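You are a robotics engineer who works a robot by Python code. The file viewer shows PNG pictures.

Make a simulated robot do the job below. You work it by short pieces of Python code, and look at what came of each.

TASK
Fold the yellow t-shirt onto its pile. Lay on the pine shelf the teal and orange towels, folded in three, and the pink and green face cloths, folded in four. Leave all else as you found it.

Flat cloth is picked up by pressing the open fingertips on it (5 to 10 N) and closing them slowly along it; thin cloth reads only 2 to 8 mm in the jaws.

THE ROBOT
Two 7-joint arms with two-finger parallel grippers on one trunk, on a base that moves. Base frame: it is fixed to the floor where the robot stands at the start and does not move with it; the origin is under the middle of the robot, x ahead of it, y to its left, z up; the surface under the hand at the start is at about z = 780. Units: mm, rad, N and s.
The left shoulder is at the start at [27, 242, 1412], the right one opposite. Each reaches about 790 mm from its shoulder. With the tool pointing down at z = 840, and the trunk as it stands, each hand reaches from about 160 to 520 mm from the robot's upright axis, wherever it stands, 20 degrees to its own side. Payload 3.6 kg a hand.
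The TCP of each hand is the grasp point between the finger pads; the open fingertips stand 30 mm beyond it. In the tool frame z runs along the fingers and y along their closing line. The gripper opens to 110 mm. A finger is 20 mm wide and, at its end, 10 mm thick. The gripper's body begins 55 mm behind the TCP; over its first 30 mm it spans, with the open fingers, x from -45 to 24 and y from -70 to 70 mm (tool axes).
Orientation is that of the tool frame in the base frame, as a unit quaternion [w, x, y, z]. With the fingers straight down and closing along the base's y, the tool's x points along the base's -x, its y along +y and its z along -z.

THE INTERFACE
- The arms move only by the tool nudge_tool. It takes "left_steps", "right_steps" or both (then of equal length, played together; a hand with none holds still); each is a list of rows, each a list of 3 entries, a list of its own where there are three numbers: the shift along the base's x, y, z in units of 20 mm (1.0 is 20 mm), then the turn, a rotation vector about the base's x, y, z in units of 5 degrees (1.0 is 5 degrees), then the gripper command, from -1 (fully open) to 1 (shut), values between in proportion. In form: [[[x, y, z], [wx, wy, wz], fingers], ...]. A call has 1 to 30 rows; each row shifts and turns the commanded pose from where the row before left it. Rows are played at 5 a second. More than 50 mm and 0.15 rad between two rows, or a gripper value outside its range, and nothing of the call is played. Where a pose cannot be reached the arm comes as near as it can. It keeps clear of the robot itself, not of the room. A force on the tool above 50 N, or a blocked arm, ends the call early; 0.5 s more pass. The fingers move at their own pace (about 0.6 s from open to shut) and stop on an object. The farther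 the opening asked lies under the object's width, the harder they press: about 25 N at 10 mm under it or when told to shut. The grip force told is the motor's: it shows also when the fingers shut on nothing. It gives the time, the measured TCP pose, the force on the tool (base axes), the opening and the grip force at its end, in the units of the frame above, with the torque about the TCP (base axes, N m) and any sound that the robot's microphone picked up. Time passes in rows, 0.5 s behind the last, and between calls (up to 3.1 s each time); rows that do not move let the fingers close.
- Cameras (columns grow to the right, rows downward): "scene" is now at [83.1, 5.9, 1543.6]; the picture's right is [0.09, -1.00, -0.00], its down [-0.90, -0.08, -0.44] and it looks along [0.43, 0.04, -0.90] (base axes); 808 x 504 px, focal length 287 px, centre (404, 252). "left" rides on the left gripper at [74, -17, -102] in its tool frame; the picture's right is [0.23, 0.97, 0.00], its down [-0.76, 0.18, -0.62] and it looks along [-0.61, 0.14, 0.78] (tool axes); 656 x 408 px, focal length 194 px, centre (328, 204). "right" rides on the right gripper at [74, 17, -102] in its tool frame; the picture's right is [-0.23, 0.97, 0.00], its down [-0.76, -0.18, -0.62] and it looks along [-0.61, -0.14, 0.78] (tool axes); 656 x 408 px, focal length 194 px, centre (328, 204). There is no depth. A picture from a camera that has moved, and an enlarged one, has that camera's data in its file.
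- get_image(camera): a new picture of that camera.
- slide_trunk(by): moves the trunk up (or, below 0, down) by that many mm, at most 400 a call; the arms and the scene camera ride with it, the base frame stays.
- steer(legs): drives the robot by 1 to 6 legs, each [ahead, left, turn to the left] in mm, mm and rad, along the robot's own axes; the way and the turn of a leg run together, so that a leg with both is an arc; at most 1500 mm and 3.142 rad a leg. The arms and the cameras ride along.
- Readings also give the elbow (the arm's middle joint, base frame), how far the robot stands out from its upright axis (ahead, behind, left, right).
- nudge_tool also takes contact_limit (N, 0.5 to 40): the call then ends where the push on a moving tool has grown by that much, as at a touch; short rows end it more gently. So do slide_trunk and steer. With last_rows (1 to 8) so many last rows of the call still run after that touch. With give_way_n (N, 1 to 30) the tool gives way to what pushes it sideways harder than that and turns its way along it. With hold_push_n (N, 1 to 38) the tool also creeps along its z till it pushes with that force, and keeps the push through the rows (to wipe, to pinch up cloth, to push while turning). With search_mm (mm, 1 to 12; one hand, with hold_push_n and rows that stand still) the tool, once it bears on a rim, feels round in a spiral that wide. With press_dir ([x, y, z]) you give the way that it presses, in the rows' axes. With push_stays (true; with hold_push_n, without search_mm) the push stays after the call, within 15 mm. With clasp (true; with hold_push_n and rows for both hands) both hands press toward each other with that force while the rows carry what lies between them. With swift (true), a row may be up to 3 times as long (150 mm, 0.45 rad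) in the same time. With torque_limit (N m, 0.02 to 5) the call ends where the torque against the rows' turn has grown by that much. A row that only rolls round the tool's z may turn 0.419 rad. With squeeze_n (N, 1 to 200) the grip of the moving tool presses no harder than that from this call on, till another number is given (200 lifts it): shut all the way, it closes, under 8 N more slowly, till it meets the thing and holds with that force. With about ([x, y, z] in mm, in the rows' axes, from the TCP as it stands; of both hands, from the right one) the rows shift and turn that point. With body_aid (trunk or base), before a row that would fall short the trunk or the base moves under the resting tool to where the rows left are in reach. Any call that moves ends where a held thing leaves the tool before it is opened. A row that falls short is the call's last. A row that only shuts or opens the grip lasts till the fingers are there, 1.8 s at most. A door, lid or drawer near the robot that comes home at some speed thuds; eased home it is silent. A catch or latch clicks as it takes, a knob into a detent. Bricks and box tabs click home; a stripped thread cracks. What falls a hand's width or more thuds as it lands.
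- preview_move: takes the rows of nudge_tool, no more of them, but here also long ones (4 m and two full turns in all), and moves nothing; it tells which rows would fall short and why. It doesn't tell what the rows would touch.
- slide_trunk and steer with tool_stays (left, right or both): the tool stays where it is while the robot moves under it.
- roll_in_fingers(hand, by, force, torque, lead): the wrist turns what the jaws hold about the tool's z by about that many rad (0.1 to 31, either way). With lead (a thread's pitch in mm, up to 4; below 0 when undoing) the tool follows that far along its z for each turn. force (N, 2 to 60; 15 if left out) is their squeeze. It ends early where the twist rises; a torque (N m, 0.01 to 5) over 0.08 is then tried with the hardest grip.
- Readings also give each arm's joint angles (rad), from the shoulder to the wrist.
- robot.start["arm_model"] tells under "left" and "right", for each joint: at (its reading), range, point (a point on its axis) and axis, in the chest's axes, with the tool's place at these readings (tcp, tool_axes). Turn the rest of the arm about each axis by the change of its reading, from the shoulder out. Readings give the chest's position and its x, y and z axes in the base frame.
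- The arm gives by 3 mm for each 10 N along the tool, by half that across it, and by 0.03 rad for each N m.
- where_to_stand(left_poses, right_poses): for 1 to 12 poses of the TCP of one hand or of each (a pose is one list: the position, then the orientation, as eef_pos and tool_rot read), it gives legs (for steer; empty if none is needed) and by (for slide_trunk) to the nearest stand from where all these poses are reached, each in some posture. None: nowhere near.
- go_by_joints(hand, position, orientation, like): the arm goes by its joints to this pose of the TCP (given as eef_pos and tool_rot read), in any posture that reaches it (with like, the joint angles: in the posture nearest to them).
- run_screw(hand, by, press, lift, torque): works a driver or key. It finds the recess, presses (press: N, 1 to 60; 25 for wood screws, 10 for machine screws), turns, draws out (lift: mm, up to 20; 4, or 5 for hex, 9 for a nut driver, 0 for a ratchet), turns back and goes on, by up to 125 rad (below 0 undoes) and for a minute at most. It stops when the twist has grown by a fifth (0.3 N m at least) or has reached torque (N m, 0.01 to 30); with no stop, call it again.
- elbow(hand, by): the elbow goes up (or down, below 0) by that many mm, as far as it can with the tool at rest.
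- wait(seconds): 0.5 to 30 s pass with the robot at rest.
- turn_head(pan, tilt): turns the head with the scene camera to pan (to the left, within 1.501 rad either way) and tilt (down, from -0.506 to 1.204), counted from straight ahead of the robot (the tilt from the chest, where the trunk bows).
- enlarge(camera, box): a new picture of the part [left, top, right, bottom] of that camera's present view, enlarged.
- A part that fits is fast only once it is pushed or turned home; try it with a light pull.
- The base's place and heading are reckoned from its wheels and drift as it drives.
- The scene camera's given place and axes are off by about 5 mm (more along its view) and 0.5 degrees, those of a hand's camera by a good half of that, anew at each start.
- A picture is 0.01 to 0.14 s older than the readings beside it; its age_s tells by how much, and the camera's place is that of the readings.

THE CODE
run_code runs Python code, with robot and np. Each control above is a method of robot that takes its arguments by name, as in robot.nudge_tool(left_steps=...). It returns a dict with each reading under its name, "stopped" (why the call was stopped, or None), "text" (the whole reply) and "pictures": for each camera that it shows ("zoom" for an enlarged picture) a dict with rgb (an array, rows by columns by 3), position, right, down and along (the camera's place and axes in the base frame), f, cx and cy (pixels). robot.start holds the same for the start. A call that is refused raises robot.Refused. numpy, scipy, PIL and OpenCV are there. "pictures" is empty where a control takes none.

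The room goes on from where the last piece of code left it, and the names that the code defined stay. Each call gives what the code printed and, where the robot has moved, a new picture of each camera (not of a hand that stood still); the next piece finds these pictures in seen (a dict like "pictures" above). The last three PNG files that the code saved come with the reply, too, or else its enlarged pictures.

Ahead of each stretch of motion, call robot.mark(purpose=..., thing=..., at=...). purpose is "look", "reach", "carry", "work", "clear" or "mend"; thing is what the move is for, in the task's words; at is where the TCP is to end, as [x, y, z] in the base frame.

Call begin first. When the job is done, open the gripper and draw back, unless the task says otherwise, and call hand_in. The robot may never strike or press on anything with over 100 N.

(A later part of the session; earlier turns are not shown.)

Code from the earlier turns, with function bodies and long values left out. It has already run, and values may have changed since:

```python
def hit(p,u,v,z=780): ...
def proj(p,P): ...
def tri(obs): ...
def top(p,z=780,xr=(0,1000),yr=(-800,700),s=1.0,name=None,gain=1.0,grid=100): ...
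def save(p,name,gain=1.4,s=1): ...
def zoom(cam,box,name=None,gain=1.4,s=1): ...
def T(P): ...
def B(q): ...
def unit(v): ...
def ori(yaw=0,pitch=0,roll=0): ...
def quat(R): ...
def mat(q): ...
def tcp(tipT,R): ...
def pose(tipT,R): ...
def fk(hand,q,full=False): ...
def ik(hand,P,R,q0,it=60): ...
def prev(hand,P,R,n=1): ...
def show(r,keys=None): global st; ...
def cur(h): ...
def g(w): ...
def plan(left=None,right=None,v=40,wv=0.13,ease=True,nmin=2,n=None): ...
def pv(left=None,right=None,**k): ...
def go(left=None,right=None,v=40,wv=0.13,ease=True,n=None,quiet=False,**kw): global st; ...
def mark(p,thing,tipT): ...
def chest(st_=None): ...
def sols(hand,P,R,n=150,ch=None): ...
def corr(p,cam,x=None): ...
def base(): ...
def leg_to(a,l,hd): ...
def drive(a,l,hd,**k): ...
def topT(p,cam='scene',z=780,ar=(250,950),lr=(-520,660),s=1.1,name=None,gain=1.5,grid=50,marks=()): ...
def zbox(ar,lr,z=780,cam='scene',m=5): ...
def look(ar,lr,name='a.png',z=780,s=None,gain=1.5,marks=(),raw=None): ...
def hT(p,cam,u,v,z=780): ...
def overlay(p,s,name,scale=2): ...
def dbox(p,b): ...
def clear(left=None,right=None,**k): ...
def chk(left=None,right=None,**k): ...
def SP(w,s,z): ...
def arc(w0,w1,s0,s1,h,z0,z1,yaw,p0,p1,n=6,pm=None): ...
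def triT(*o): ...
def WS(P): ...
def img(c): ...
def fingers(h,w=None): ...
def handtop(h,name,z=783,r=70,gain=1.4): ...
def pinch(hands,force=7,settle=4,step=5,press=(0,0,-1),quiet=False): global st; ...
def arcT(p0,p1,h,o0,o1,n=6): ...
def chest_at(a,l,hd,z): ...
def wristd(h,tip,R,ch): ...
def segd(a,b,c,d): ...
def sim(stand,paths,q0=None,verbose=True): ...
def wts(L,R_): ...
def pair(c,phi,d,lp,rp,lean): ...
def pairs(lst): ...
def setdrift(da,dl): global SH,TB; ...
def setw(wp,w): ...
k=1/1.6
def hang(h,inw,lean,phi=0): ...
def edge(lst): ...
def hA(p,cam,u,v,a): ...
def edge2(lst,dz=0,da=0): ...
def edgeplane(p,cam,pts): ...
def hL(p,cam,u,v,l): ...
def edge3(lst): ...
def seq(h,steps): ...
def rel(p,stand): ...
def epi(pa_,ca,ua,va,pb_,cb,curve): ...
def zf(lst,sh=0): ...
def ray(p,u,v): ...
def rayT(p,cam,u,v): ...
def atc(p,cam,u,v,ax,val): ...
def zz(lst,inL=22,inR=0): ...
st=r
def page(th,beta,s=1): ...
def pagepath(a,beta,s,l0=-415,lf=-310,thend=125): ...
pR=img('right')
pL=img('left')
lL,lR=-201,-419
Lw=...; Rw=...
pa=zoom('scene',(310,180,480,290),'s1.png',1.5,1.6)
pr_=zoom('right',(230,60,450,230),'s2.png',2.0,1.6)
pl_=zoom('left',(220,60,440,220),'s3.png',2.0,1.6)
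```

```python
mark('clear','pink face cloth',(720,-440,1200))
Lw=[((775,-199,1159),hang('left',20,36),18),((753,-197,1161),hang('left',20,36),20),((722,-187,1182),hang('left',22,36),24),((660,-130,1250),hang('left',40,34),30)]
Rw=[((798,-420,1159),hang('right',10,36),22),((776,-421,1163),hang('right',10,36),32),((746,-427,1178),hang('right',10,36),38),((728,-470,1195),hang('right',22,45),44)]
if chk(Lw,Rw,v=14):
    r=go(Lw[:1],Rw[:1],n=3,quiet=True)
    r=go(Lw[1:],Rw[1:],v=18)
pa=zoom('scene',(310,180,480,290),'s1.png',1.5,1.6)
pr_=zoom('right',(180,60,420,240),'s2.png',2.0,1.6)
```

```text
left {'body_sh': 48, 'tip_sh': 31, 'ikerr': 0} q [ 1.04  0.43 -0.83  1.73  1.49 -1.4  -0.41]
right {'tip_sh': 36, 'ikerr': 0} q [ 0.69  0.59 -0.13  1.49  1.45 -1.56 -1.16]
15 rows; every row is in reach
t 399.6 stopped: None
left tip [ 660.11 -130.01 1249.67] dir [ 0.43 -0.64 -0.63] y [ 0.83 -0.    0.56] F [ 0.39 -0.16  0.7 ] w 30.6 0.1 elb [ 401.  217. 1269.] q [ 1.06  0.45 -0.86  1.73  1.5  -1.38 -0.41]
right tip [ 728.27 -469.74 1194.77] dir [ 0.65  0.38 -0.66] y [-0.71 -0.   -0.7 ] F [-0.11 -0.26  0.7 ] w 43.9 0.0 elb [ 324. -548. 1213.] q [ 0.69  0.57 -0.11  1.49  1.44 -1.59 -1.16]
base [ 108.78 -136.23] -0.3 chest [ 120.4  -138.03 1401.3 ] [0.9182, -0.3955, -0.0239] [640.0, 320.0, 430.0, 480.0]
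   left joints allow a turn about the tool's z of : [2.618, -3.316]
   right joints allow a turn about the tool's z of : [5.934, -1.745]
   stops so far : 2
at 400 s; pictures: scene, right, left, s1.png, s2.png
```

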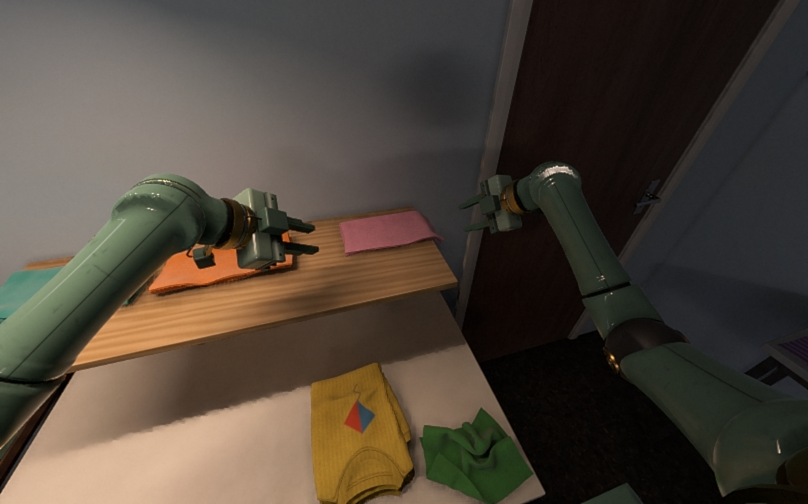

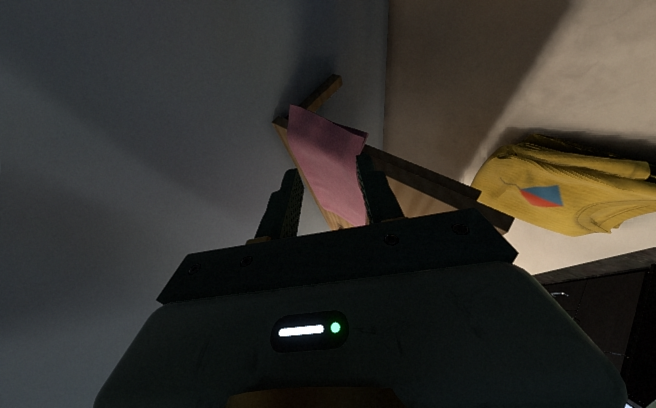

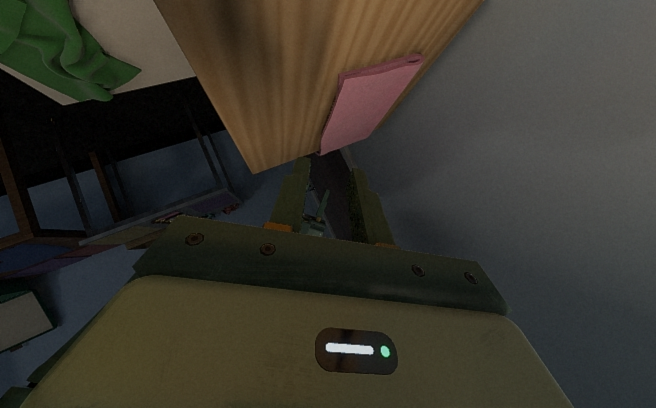

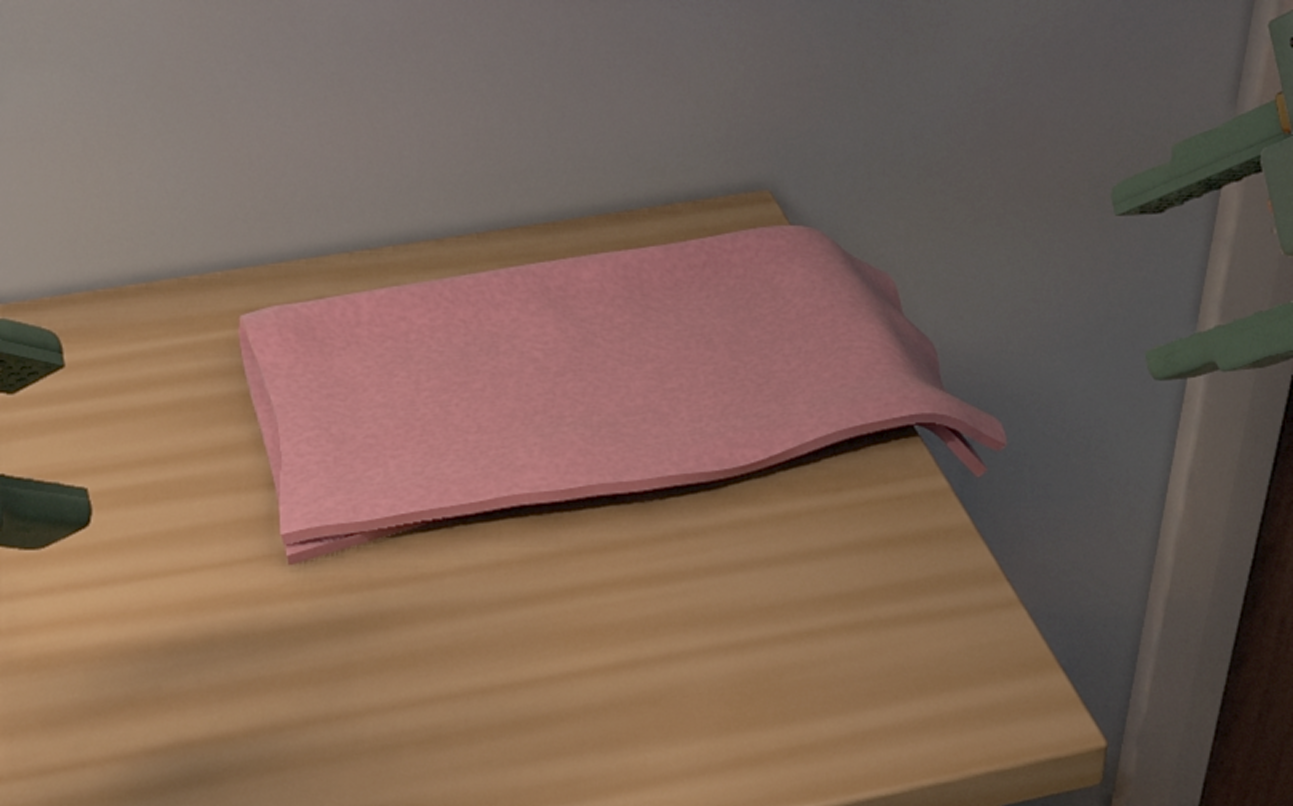

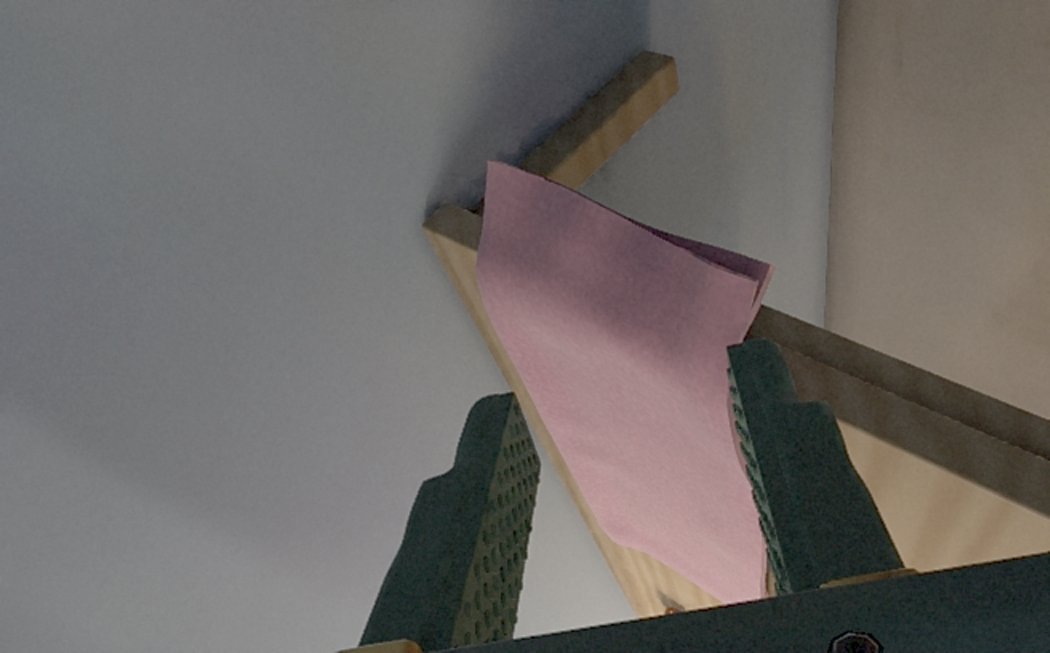

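```python
print('left end',[hT(pa,'scene',u*k,v*k,z).round() for u,v,z in[(288,562,1129),(281,533,1137),(241,316,1139)]])
print('overhang',triT(('scene',pa,1005*k,443*k),('right',pr_,757*k,282*k)),triT(('scene',pa,982*k,470*k),('right',pr_,772*k,266*k)))
def pp(a,beta,s,l0=-416,thend=116):
    out=[((a-42,l0-48,1124),page(10,beta,s),50),((a,l0,1119),page(8,beta,s),50)]
    for l,z,th in[(l0+12,1180,35),(l0+55,1226,60),(-305,1240,82),(-262,1224,98),(-226,1186,110),(-210,1156,thend)]:out.append(((a,l,z),page(th,beta,s),0))
    return out
for beta in(45,52):
    P_=pp(815,beta,1);seq('right',[(w[0],w[1],1401) for w in P_]);chk(None,P_,v=40)
```

```text
left end [array([ 745., -185., 1129.]), array([ 750., -184., 1137.]), array([ 875., -188., 1139.])]
overhang (array([ 746.63, -433.32, 1120.94]), array([0.6, 0.6])) (array([ 750.15, -427.25, 1107.86]), array([0.7, 0.7]))
right [ 773 -464 1124] 1401 elb [ 363. -496. 1218.] err 0 [ 0.82  0.36  0.24  0.59  1.97 -1.43 -2.95] shelf 133 table 342
right [ 815 -416 1119] 1401 elb [ 399. -449. 1243.] err 10 [ 0.99  0.15  0.88  0.44  1.34 -1.49 -2.99] shelf 80 table 385
right [ 815 -404 1180] 1401 elb [ 394. -424. 1226.] err 0 [ 0.91  0.11  0.41  0.96  1.2  -1.5  -2.73] shelf 86 table 388
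right [ 815 -361 1226] 1401 elb [ 403. -394. 1234.] err 0 [ 0.94  0.03  0.15  1.21  0.87 -1.62 -2.53] shelf 101 table 387
right [ 815 -305 1240] 1401 elb [ 411. -357. 1249.] err 0 [ 0.99 -0.06 -0.09  1.23  0.57 -1.68 -2.44] shelf 125 table 397
right [ 815 -262 1224] 1401 elb [ 412. -330. 1257.] err 0 [ 1.02 -0.13 -0.29  1.12  0.34 -1.66 -2.4 ] shelf 139 table 411
right [ 815 -226 1186] 1401 elb [ 411. -305. 1265.] err 0 [ 1.05 -0.2  -0.47  0.91  0.16 -1.57 -2.33] shelf 123 table 419
right [ 815 -210 1156] 1401 elb [ 410. -287. 1274.] err 0 [ 1.08 -0.25 -0.57  0.72  0.06 -1.48 -2.28] shelf 105 table 428
right {'body_sh': 23, 'tip_sh': 9, 'ikerr': -13} q [ 1.14 -0.18 -0.83  0.72  0.31 -1.51 -2.16]
25 rows; right hand would fall short: row 9 (row 9: joint 7 at its end (1 is at the shoulder); short by 39.0 mm and 0.017 rad; the last pose is in reach with the trunk moved by -100.0 mm; with body_aid the robot looks for a place from which the rows are in reach)
right [ 773 -464 1124] 1401 elb [ 335. -484. 1182.] err 0 [ 0.66  0.32  0.24  0.85  1.9  -1.23 -2.9 ] shelf 124 table 331
right [ 815 -416 1119] 1401 elb [ 384. -446. 1219.] err 0 [ 0.88  0.17  0.5   0.54  1.65 -1.25 -3.  ] shelf 70 table 347
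right [ 815 -404 1180] 1401 elb [ 370. -435. 1198.] err 0 [ 0.78  0.16  0.23  1.11  1.24 -1.27 -2.69] shelf 70 table 359
right [ 815 -361 1226] 1401 elb [ 385. -415. 1211.] err 0 [ 0.85  0.12  0.    1.32  0.87 -1.42 -2.47] shelf 91 table 360
right [ 815 -305 1240] 1401 elb [ 399. -380. 1227.] err 0 [ 0.92  0.02 -0.22  1.34  0.56 -1.54 -2.39] shelf 118 table 374
right [ 815 -262 1224] 1401 elb [ 403. -352. 1236.] err 0 [ 0.95 -0.05 -0.4   1.23  0.33 -1.55 -2.36] shelf 127 table 390
right [ 815 -226 1186] 1401 elb [ 402. -325. 1241.] err 0 [ 0.97 -0.12 -0.57  1.05  0.14 -1.49 -2.3 ] shelf 106 table 398
right [ 815 -210 1156] 1401 elb [ 401. -309. 1246.] err 0 [ 0.99 -0.17 -0.66  0.9   0.04 -1.42 -2.26] shelf 85 table 403
right {'body_sh': 12, 'tip_sh': 11, 'ikerr': 0} q [ 1.05 -0.1  -0.87  0.89  0.23 -1.46 -2.13]
24 rows; right hand would fall short: row 23, 24 (row 23: the arm would meet the other arm; short by 5.0 mm and 0.017 rad; the last pose is in reach with the trunk moved by -50.0 mm; with body_aid the robot looks for a place from which the rows are in reach)
at 400 s; pictures: scene
```

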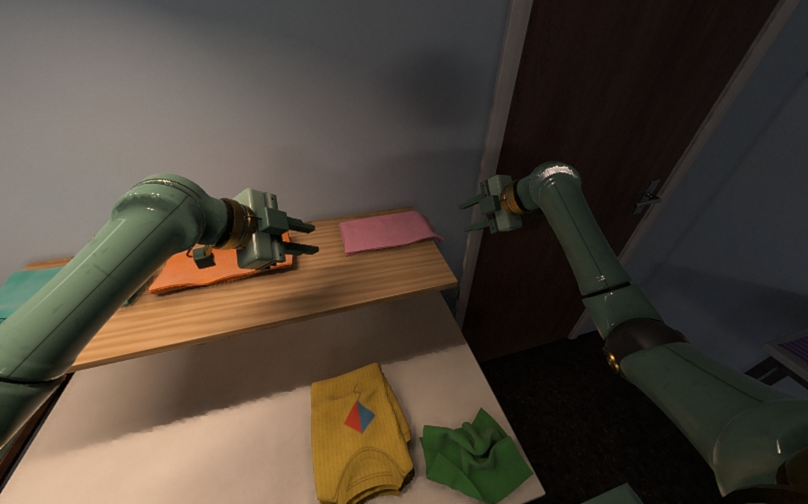

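```python
mark('reach','pink face cloth',(820,-416,1119))
Lw=[((620,-60,1320),hang('left',62,24,8),32),((580,0,1375),hang('left',85,5,20),32)]
Rw=[((752,-474,1190),hang('right',32,64),47),((778,-462,1184),page(10,50,1),50)]
if chk(Lw,Rw,v=30):
    r=go(Lw,Rw,v=30,quiet=True)
    r=robot.slide_trunk(by=-60);show(r)
    P_=pp(820,50,1);seq('right',[(w[0],w[1],st['chest position'][2]) for w in P_[1:]]);chk(None,P_[1:],v=40)
pr_=zoom('right',(180,40,460,240),'s2.png',2.2,1.6)
```

```text
left {'ikerr': 0} q [ 0.65  0.85 -0.32  1.99  2.21 -1.01 -0.46]
right {'ikerr': 0} q [ 0.7   0.34  0.22  1.    1.84 -1.29 -2.67]
9 rows; every row is in reach
t 403.2 stopped: None
left tip [ 579.75    0.42 1316.27] dir [ 0.34 -0.93 -0.09] y [0.94 0.34 0.08] F [ 0.8  -0.09  0.7 ] w 30.6 0.1 elb [ 293.  333. 1185.] q [ 0.66  0.86 -0.3   2.02  2.21 -1.02 -0.43]
right tip [ 777.36 -461.79 1125.66] dir [ 0.77  0.63 -0.11] y [ 0.   -0.17 -0.99] F [-0.25 -0.43  0.5 ] w 49.9 0.1 elb [ 340. -494. 1124.] q [ 0.68  0.35  0.21  1.06  1.85 -1.28 -2.64]
base [ 108.78 -136.23] -0.3 chest [ 127.19 -137.64 1341.4 ] [0.9175, -0.3952, -0.0447] [680.0, 320.0, 550.0, 520.0]
   stops so far : 2
right [ 820 -416 1119] 1341.4 elb [ 377. -464. 1148.] err 0 [ 0.83  0.26  0.19  0.83  1.8  -1.2  -2.78] shelf 72 table 288
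right [ 820 -404 1180] 1341.4 elb [ 381. -486. 1164.] err 0 [ 0.87  0.36 -0.07  1.18  1.41 -1.24 -2.45] shelf 73 table 309
right [ 820 -361 1226] 1341.4 elb [ 408. -474. 1198.] err 0 [ 1.03  0.34 -0.3   1.33  1.11 -1.46 -2.21] shelf 93 table 329
right [ 820 -305 1240] 1341.4 elb [ 432. -432. 1225.] err 0 [ 1.15  0.22 -0.51  1.32  0.89 -1.66 -2.12] shelf 110 table 363
right [ 820 -262 1224] 1341.4 elb [ 440. -393. 1235.] err 0 [ 1.2   0.1  -0.68  1.23  0.71 -1.73 -2.11] shelf 116 table 388
right [ 820 -226 1186] 1341.4 elb [ 440. -357. 1235.] err 0 [ 1.21 -0.   -0.84  1.08  0.56 -1.7  -2.1 ] shelf 100 table 396
right [ 820 -210 1156] 1341.4 elb [ 437. -336. 1233.] err 0 [ 1.21 -0.06 -0.93  0.97  0.48 -1.66 -2.09] shelf 80 table 395
right {'body_sh': 15, 'tip_sh': 10, 'ikerr': 0} q [ 1.21 -0.07 -0.95  0.96  0.49 -1.65 -2.08]
18 rows; every row is in reach
at 403 s; pictures: scene, right, left, s2.png
```

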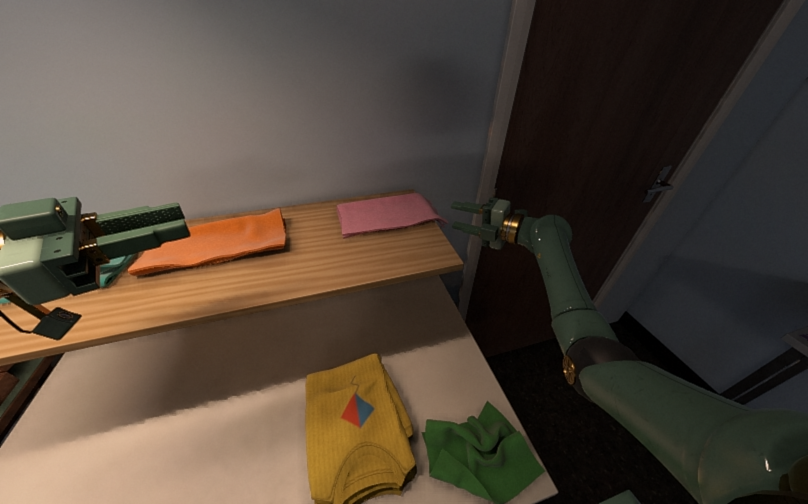

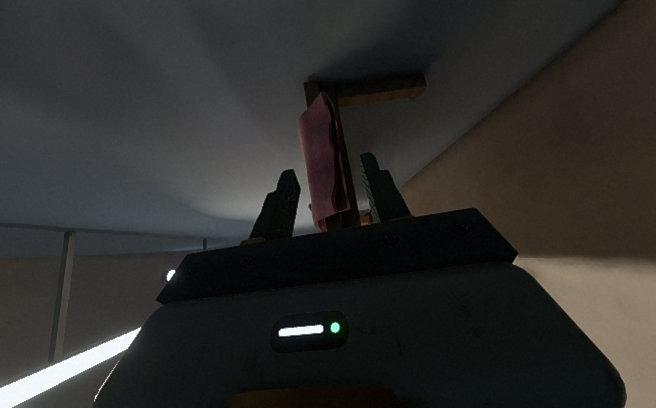

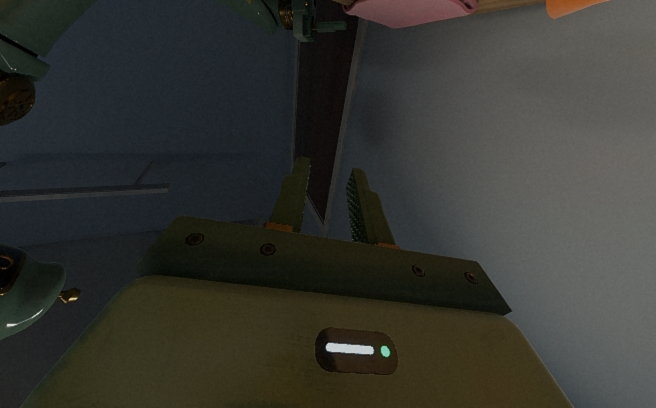

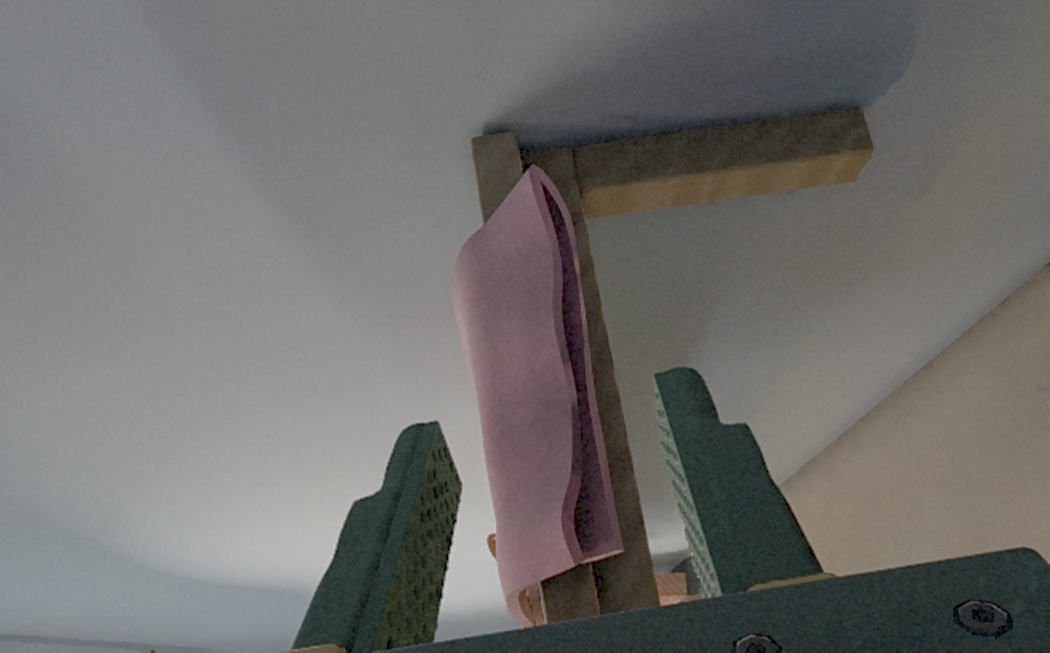

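```python
print('bottom layer edge',[atc(pr_,'right',u*k,v*k,1,-427).round() for u,v in[(570,215),(583,290),(592,380),(610,470),(622,550)]])
print('top layer edge',[atc(pr_,'right',u*k,v*k,1,-431).round() for u,v in[(553,250),(560,340),(573,420),(568,500),(580,560)]])
print('shelf top edge',[atc(pr_,'right',u*k,v*k,1,-403).round() for u,v in[(472,140),(540,590)]],'bottom',[atc(pr_,'right',u*k,v*k,1,-403).round() for u,v in[(514,133),(595,590)]])
print('hump',[atc(pr_,'right',u*k,v*k,1,-405).round() for u,v in[(453,280),(475,390),(495,520)]])
print('wall corner by a=923',atc(pr_,'right',472*k,140*k,0,923).round())
```

```text
bottom layer edge [array([ 864., -427., 1107.]), array([ 836., -427., 1107.]), array([ 805., -427., 1110.]), array([ 775., -427., 1109.]), array([ 751., -427., 1110.])]
top layer edge [array([ 849., -431., 1115.]), array([ 818., -431., 1118.]), array([ 791., -431., 1118.]), array([ 767., -431., 1123.]), array([ 749., -431., 1123.])]
shelf top edge [array([ 922., -403., 1135.]), array([ 746., -403., 1135.])] bottom [array([ 922., -403., 1119.]), array([ 743., -403., 1118.])]
hump [array([ 861., -405., 1150.]), array([ 818., -405., 1147.]), array([ 771., -405., 1147.])]
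wall corner by a=923 [ 923. -402. 1135.]
at 403 s; pictures: none, as the robot has not moved
```

```python
Rw=[((800,-438,1126),page(9,50,1),52),((820,-414,1126),page(8,50,1),52)]
if chk(None,Rw,v=16):
    r=go(None,Rw,v=16)
    zoom('right',(230,70,440,240),'s2.png',2.2,1.2)
    r=go(None,[((820,-414,1133),page(8,50,1),22),((820,-414,1139),page(8,50,1),0)],n=4,quiet=True)
    r=robot.nudge_tool(right_steps=[[[0,0,0],[0,0,0],1]]);show(r)
    zoom('right',(230,70,440,240),'s3.png',2.2,1.2)
    pa=zoom('scene',(320,170,490,270),'s1.png',1.5,1.4)
```

```text
right {'body_sh': 32, 'tip_sh': 12, 'ikerr': 0} q [ 0.82  0.26  0.18  0.86  1.79 -1.19 -2.75]
6 rows; every row is in reach
t 404.8 stopped: None
left tip [ 579.91    0.49 1315.73] dir [ 0.34 -0.93 -0.09] y [0.94 0.34 0.08] F [ 0.45 -0.03  0.6 ] w 30.6 0.0 elb [ 293.  333. 1184.] q [ 0.66  0.86 -0.3   2.01  2.21 -1.02 -0.43]
right tip [ 820.49 -414.09 1125.04] dir [ 0.76  0.64 -0.09] y [ 0.   -0.15 -0.99] F [-0.4 -0.6  0.7] w 52.9 0.0 elb [ 377. -466. 1147.] q [ 0.82  0.26  0.18  0.85  1.79 -1.2  -2.76]
base [ 108.78 -136.23] -0.3 chest [ 127.51 -137.62 1341.4 ] [0.9175, -0.3952, -0.045] [720.0, 320.0, 550.0, 470.0]
   right joints allow a turn about the tool's z of : [6.109, -0.175]
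   stops so far : 2
t 406.1 stopped: None
left tip [ 579.87    0.58 1315.7 ] dir [ 0.34 -0.94 -0.09] y [0.94 0.34 0.08] F [ 0.76 -0.    0.8 ] w 30.6 0.1 elb [ 293.  333. 1184.] q [ 0.66  0.86 -0.3   2.01  2.21 -1.02 -0.43]
right tip [ 819.83 -413.91 1138.61] dir [ 0.77  0.64 -0.09] y [-0.   -0.13 -0.99] F [-0.88 -0.48  1.3 ] w 8.2 8.3 elb [ 374. -467. 1145.] q [ 0.81  0.26  0.17  0.92  1.77 -1.19 -2.69]
base [ 108.78 -136.23] -0.3 chest [ 127.43 -137.43 1341.3 ] [0.9175, -0.3952, -0.045] [720.0, 320.0, 550.0, 470.0]
   left_mean force : [0.63, -0.34, 0.76]
   right_mean force : [-1.05, -0.14, 1.42]
   right joints allow a turn about the tool's z of : [6.109, -0.175]
   stops so far : 2
at 406 s; pictures: scene, right, s2.png, s3.png, s1.png
```

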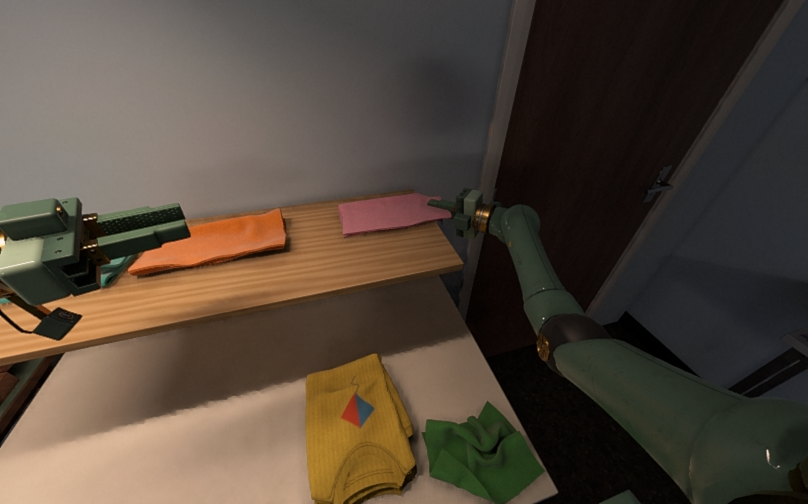

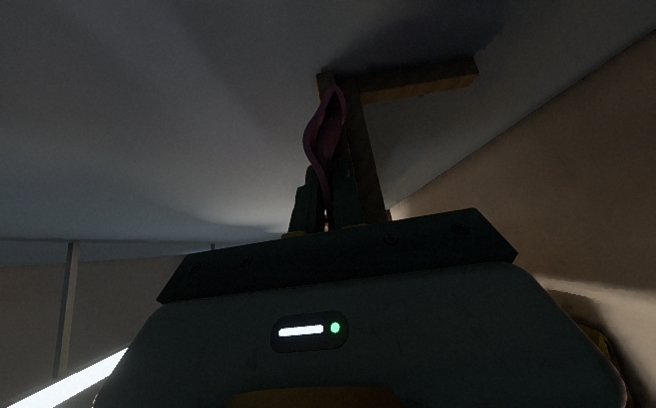

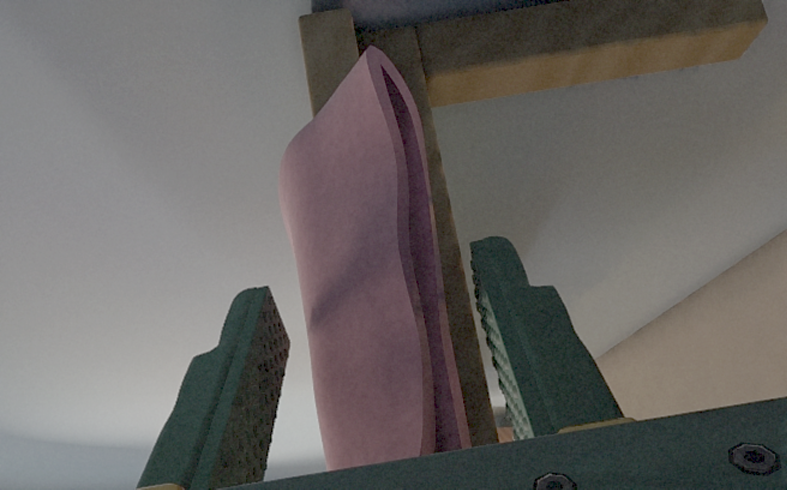

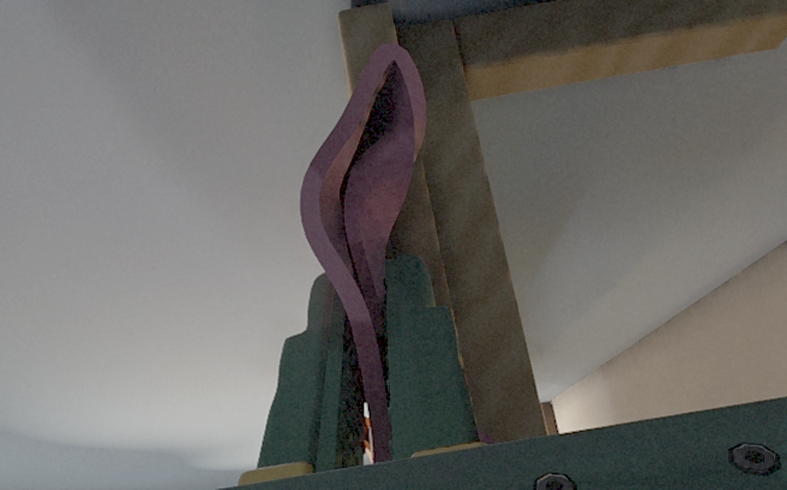

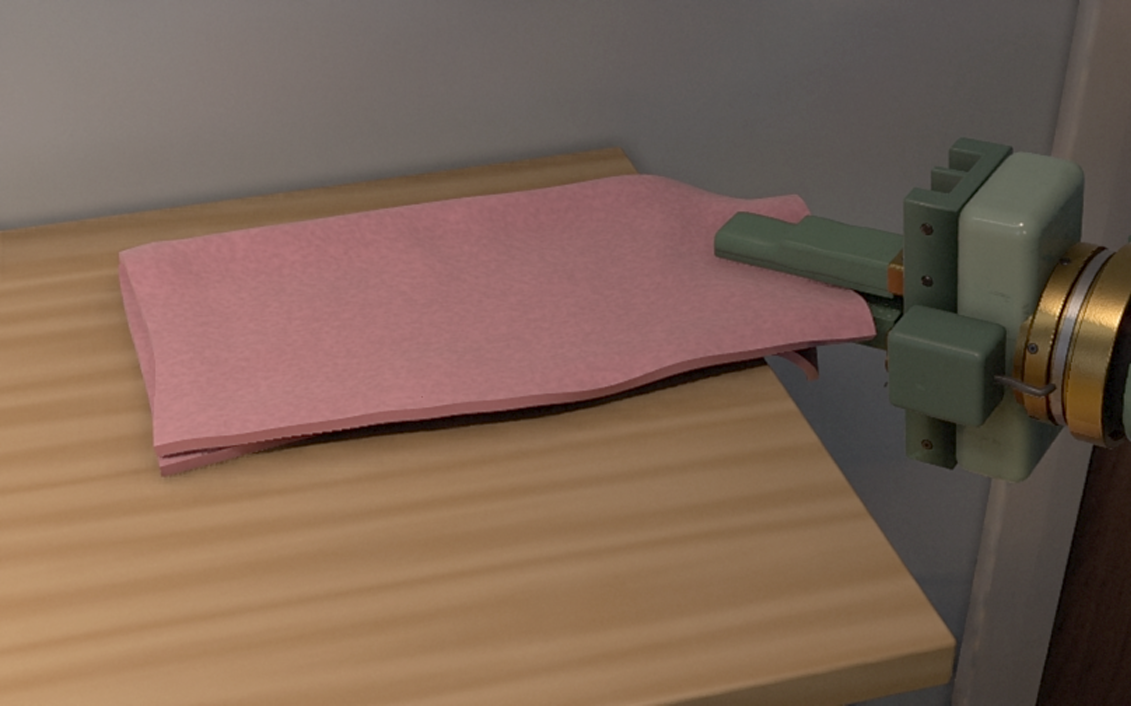

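```python
mark('work','pink face cloth',(820,-212,1162))
Rw=[((820,-413,1156),page(16,50,1),0),((820,-400,1190),page(35,50,1),0),((820,-360,1231),page(60,50,1),0),((820,-308,1245),page(82,50,1),0)]
if chk(None,Rw,v=18): r=go(None,Rw,v=18,wv=0.11)
pa=zoom('scene',(310,140,480,260),'s1.png',1.5,1.6)
pr_=zoom('right',(180,20,520,240),'s2.png',2.0,1.6)
```

```text
right {'body_sh': 39, 'tip_sh': 22, 'ikerr': 0} q [ 1.17  0.23 -0.53  1.32  0.91 -1.66 -2.11]
13 rows; every row is in reach
t 409.4 stopped: None
left tip [ 580.08    0.34 1315.7 ] dir [ 0.34 -0.94 -0.09] y [0.94 0.34 0.08] F [ 0.67 -0.04  0.7 ] w 30.6 0.1 elb [ 293.  333. 1184.] q [ 0.66  0.86 -0.3   2.01  2.21 -1.02 -0.43]
right tip [ 820.17 -309.12 1245.62] dir [ 0.77  0.09 -0.64] y [-0.   -0.99 -0.14] F [-0.11 -0.26  0.1 ] w 8.1 7.5 elb [ 433. -436. 1229.] q [ 1.16  0.23 -0.52  1.32  0.9  -1.67 -2.12]
base [ 108.78 -136.23] -0.3 chest [ 127.64 -137.67 1341.2 ] [0.9175, -0.3952, -0.0452] [720.0, 320.0, 550.0, 370.0]
   right joints allow a turn about the tool's z of : [5.76, -1.047]
   stops so far : 2
at 409 s; pictures: scene, right, s1.png, s2.png
```

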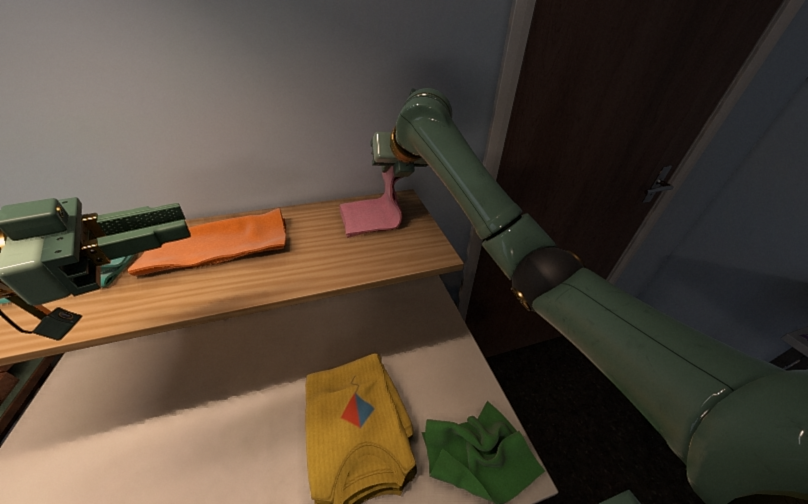

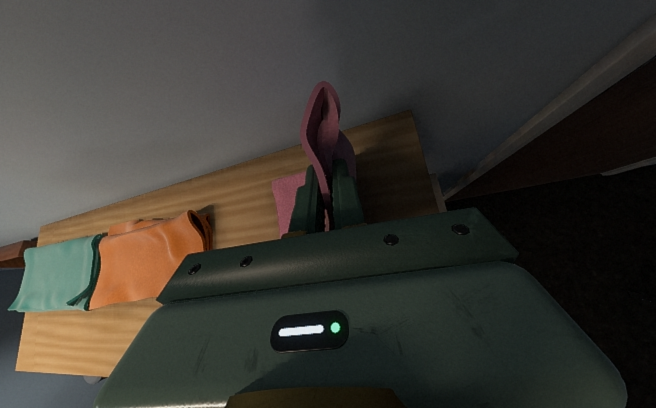

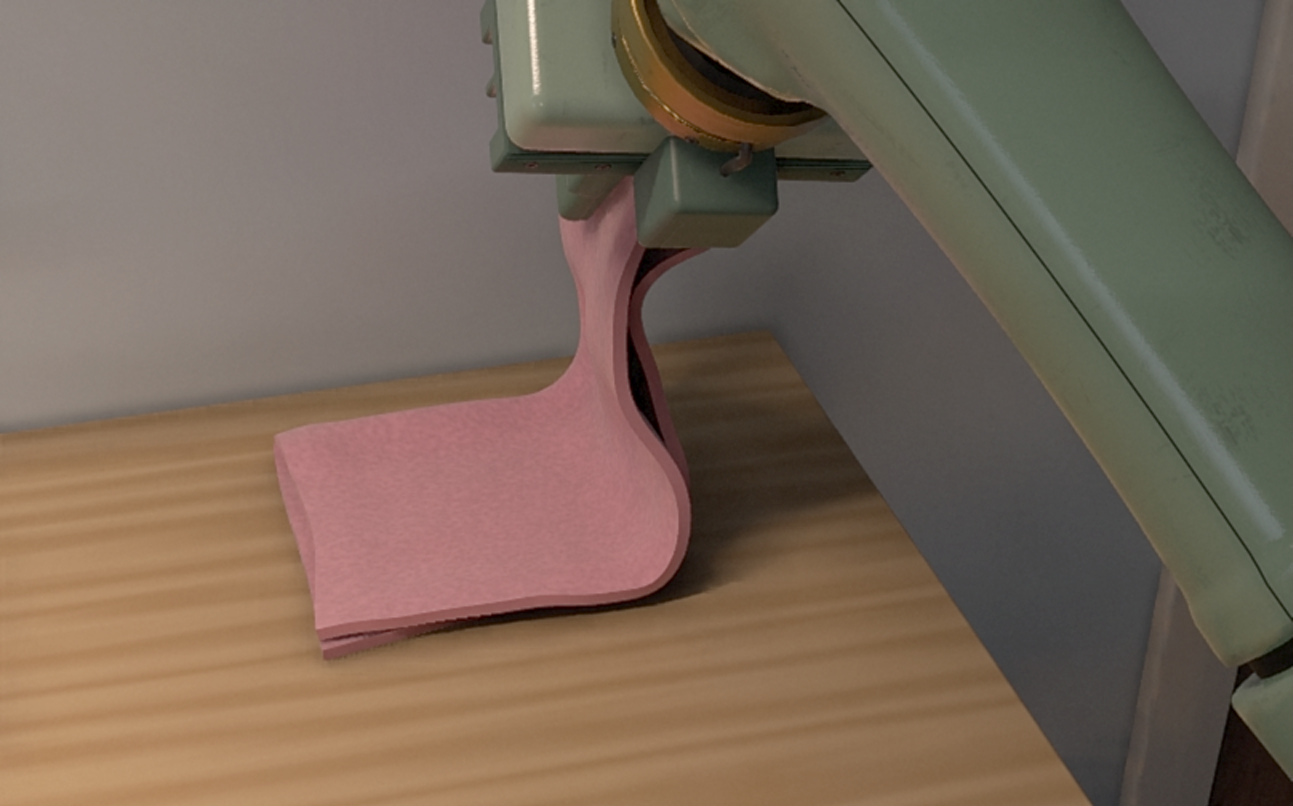

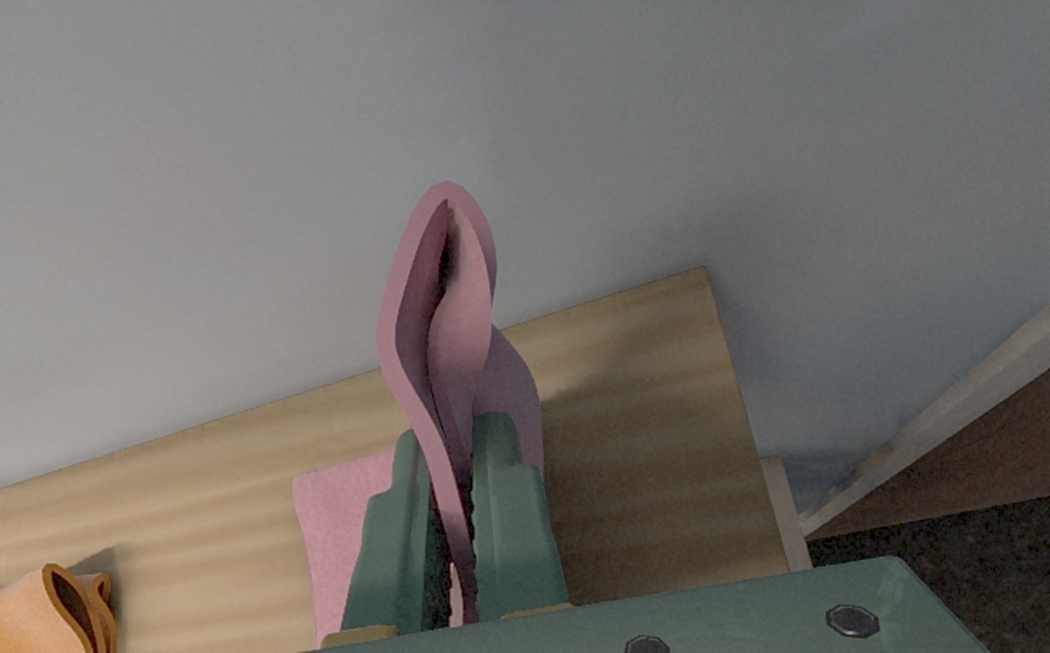

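```python
print('left end',[hT(pa,'scene',u*k,v*k,z).round() for u,v,z in[(323,657,1129),(316,630,1137),(275,437,1139)]], 'right cam',hT(pr_,'right',294*k,478*k,1145).round())
Rw=[((820,-266,1231),page(98,50,1),0),((820,-232,1196),page(110,50,1),0),((820,-216,1168),page(116,50,1),0)]
if chk(None,Rw,v=14): r=go(None,Rw,v=14,wv=0.11)
pa=zoom('scene',(300,160,450,260),'s1.png',1.5,1.6)
pr_=zoom('right',(200,20,480,240),'s2.png',2.0,1.6)
```

```text
left end [array([ 745., -192., 1129.]), array([ 749., -192., 1137.]), array([ 873., -195., 1139.])] right cam [ 870. -193. 1145.]
right {'body_sh': 27, 'tip_sh': 40, 'ikerr': 0} q [ 1.22 -0.05 -0.93  0.99  0.51 -1.69 -2.09]
12 rows; every row is in reach
t 412.1 stopped: None
left tip [ 580.14    0.7  1315.6 ] dir [ 0.34 -0.94 -0.09] y [0.94 0.34 0.08] F [ 0.67 -0.04  0.7 ] w 30.6 0.1 elb [ 293.  333. 1184.] q [ 0.66  0.86 -0.3   2.01  2.21 -1.02 -0.43]
right tip [ 820.18 -215.04 1167.03] dir [ 0.77 -0.28 -0.58] y [ 0.   -0.9   0.44] F [-0.5 -0.1  0.2] w 8.1 7.5 elb [ 440. -342. 1238.] q [ 1.22 -0.05 -0.94  0.99  0.52 -1.69 -2.08]
base [ 108.78 -136.23] -0.3 chest [ 127.75 -137.41 1341.3 ] [0.9175, -0.3952, -0.0452] [720.0, 320.0, 550.0, 300.0]
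   right joints allow a turn about the tool's z of : [5.585, -1.047]
   stops so far : 2
at 412 s; pictures: scene, right, s1.png, s2.png
```

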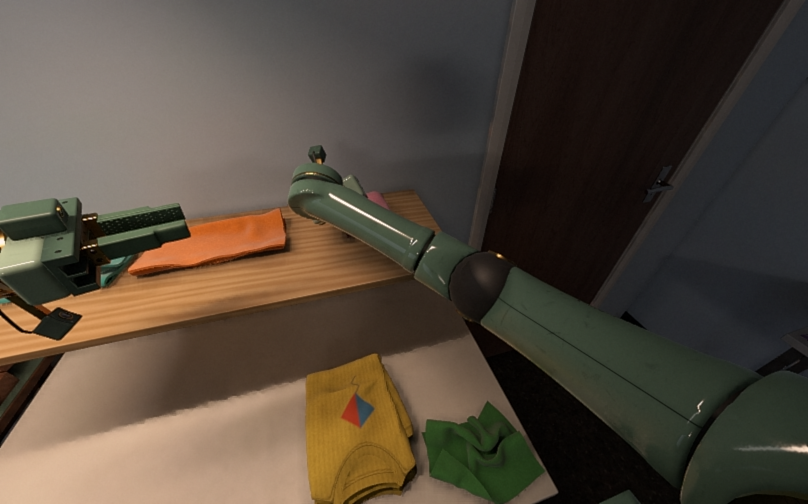

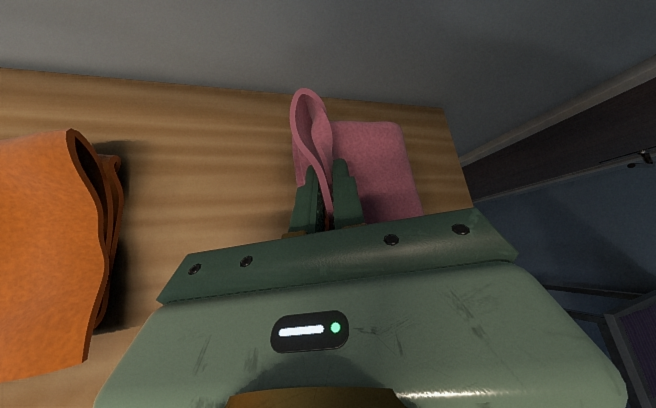

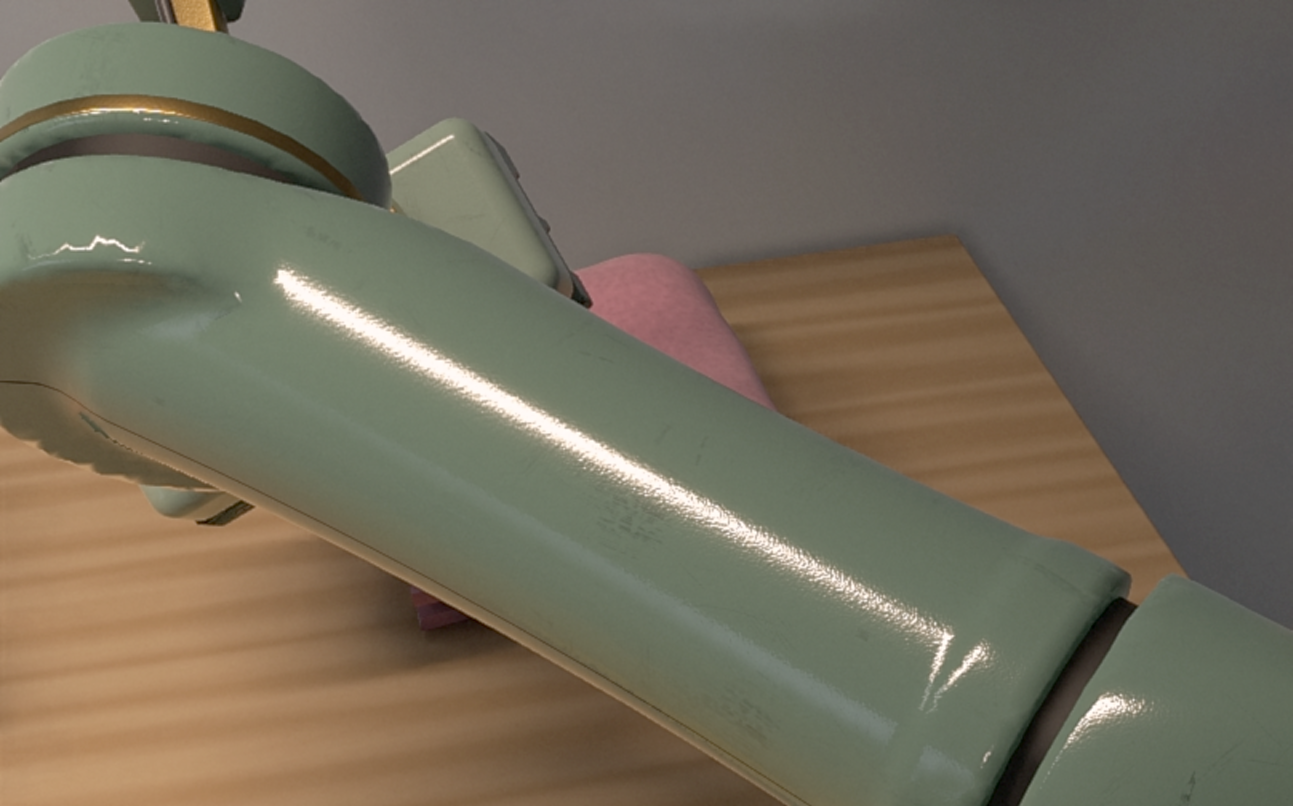

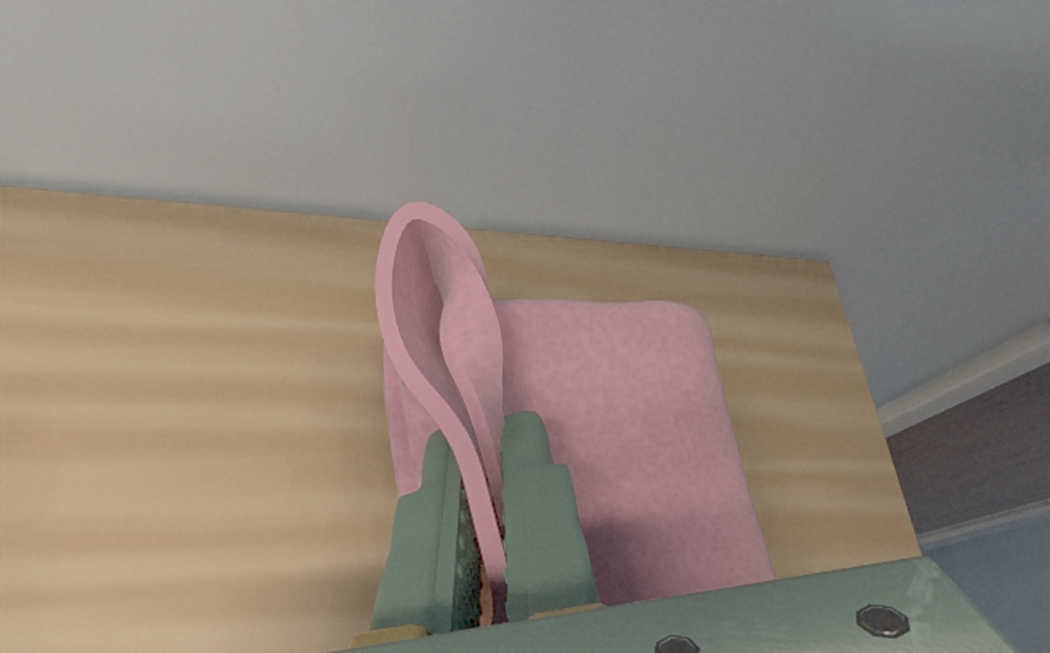

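```python
print('lower end',[hT(pr_,'right',u*k,v*k,1143).round() for u,v in[(385,350),(398,490)]],'fold',[hT(pr_,'right',u*k,v*k,1150).round() for u,v in[(714,340),(745,480),(772,575)]],'back edge',[hT(pr_,'right',u*k,v*k,1158).round() for u,v in[(510,300),(680,303)]])
print('scene corner',hT(pa,'scene',422*k,630*k,1129).round())
print('held edge',[atc(pr_,'right',u*k,v*k,2,1184).round() for u,v in[(415,205),(385,300),(420,390),(480,500)]])
```

```text
lower end [array([ 865., -193., 1143.]), array([ 819., -191., 1143.])] fold [array([ 867., -312., 1150.]), array([ 812., -310., 1150.]), array([ 779., -311., 1150.])] back edge [array([ 874., -231., 1158.]), array([ 876., -295., 1158.])]
scene corner [ 744. -193. 1129.]
held edge [array([ 882., -198., 1184.]), array([ 853., -187., 1184.]), array([ 829., -193., 1184.]), array([ 801., -203., 1184.])]
at 412 s; pictures: none, as the robot has not moved
```

```python
mark('clear','pink face cloth',(660,-290,1260))
Rw=[((820,-220,1166),page(116,50,1),21),((817,-203,1171),page(116,50,1),24),((806,-188,1190),page(114,50,1),28),((765,-195,1232),page(105,48,1),34),((660,-300,1262),page(85,38,1),42)]
if chk(None,Rw,v=14):
    r=go(None,Rw[:1],n=3,quiet=True)
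    r=go(None,Rw[1:3],v=12,quiet=True)
    r=go(None,Rw[3:],v=35)
pa=zoom('scene',(310,170,430,260),'s1.png',1.5,1.6)
```

```text
right {'body_sh': 26, 'tip_sh': 39, 'ikerr': -15} q [ 0.95 -0.4   0.14  1.91  0.87 -2.86 -2.03]
21 rows; right hand would fall short: row 21 (row 21: joint 2, 6 at its end (1 is at the shoulder); short by 6.0 mm and 0.017 rad; another posture of the arm reaches the last pose; with body_aid the robot looks for a place from which the rows are in reach)
at 412 s; pictures: scene, s1.png
```

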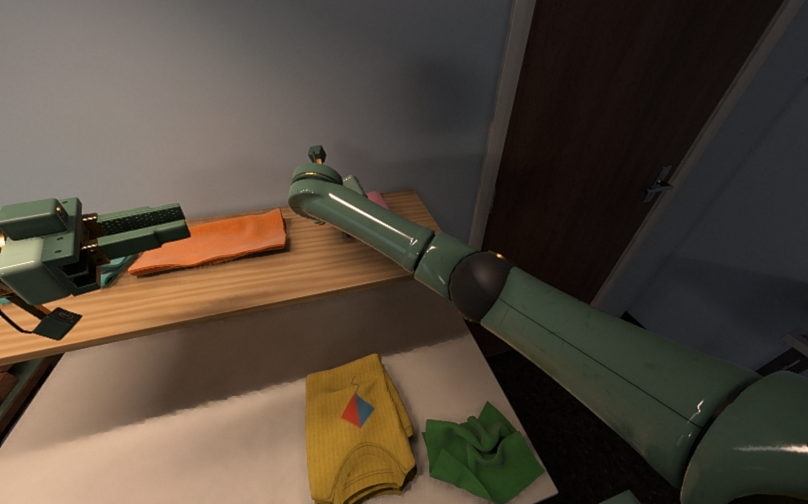

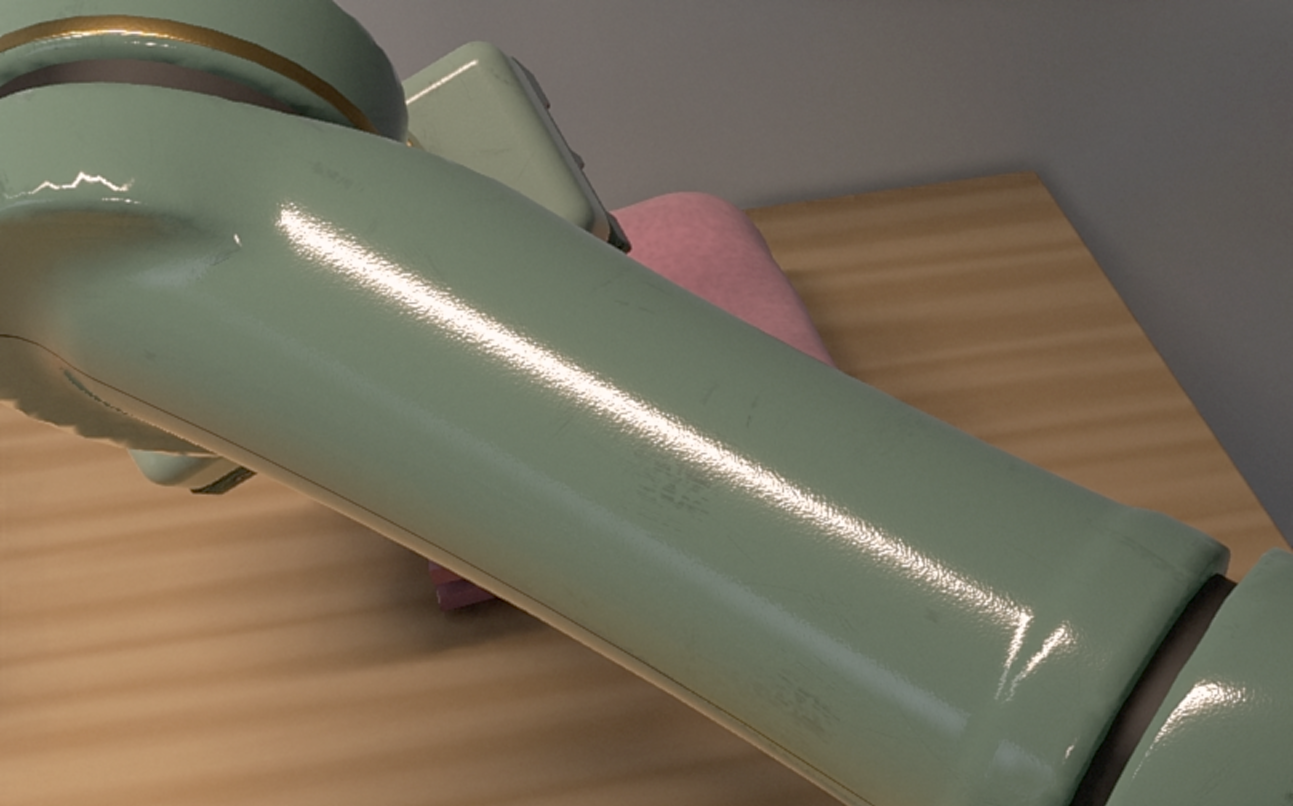

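```python
p1=look((250,500),(-520,-230),'s1.png',785,gain=2.0,raw='s2.png')
```

```text
at 412 s; pictures: s2.png, s1.png
```

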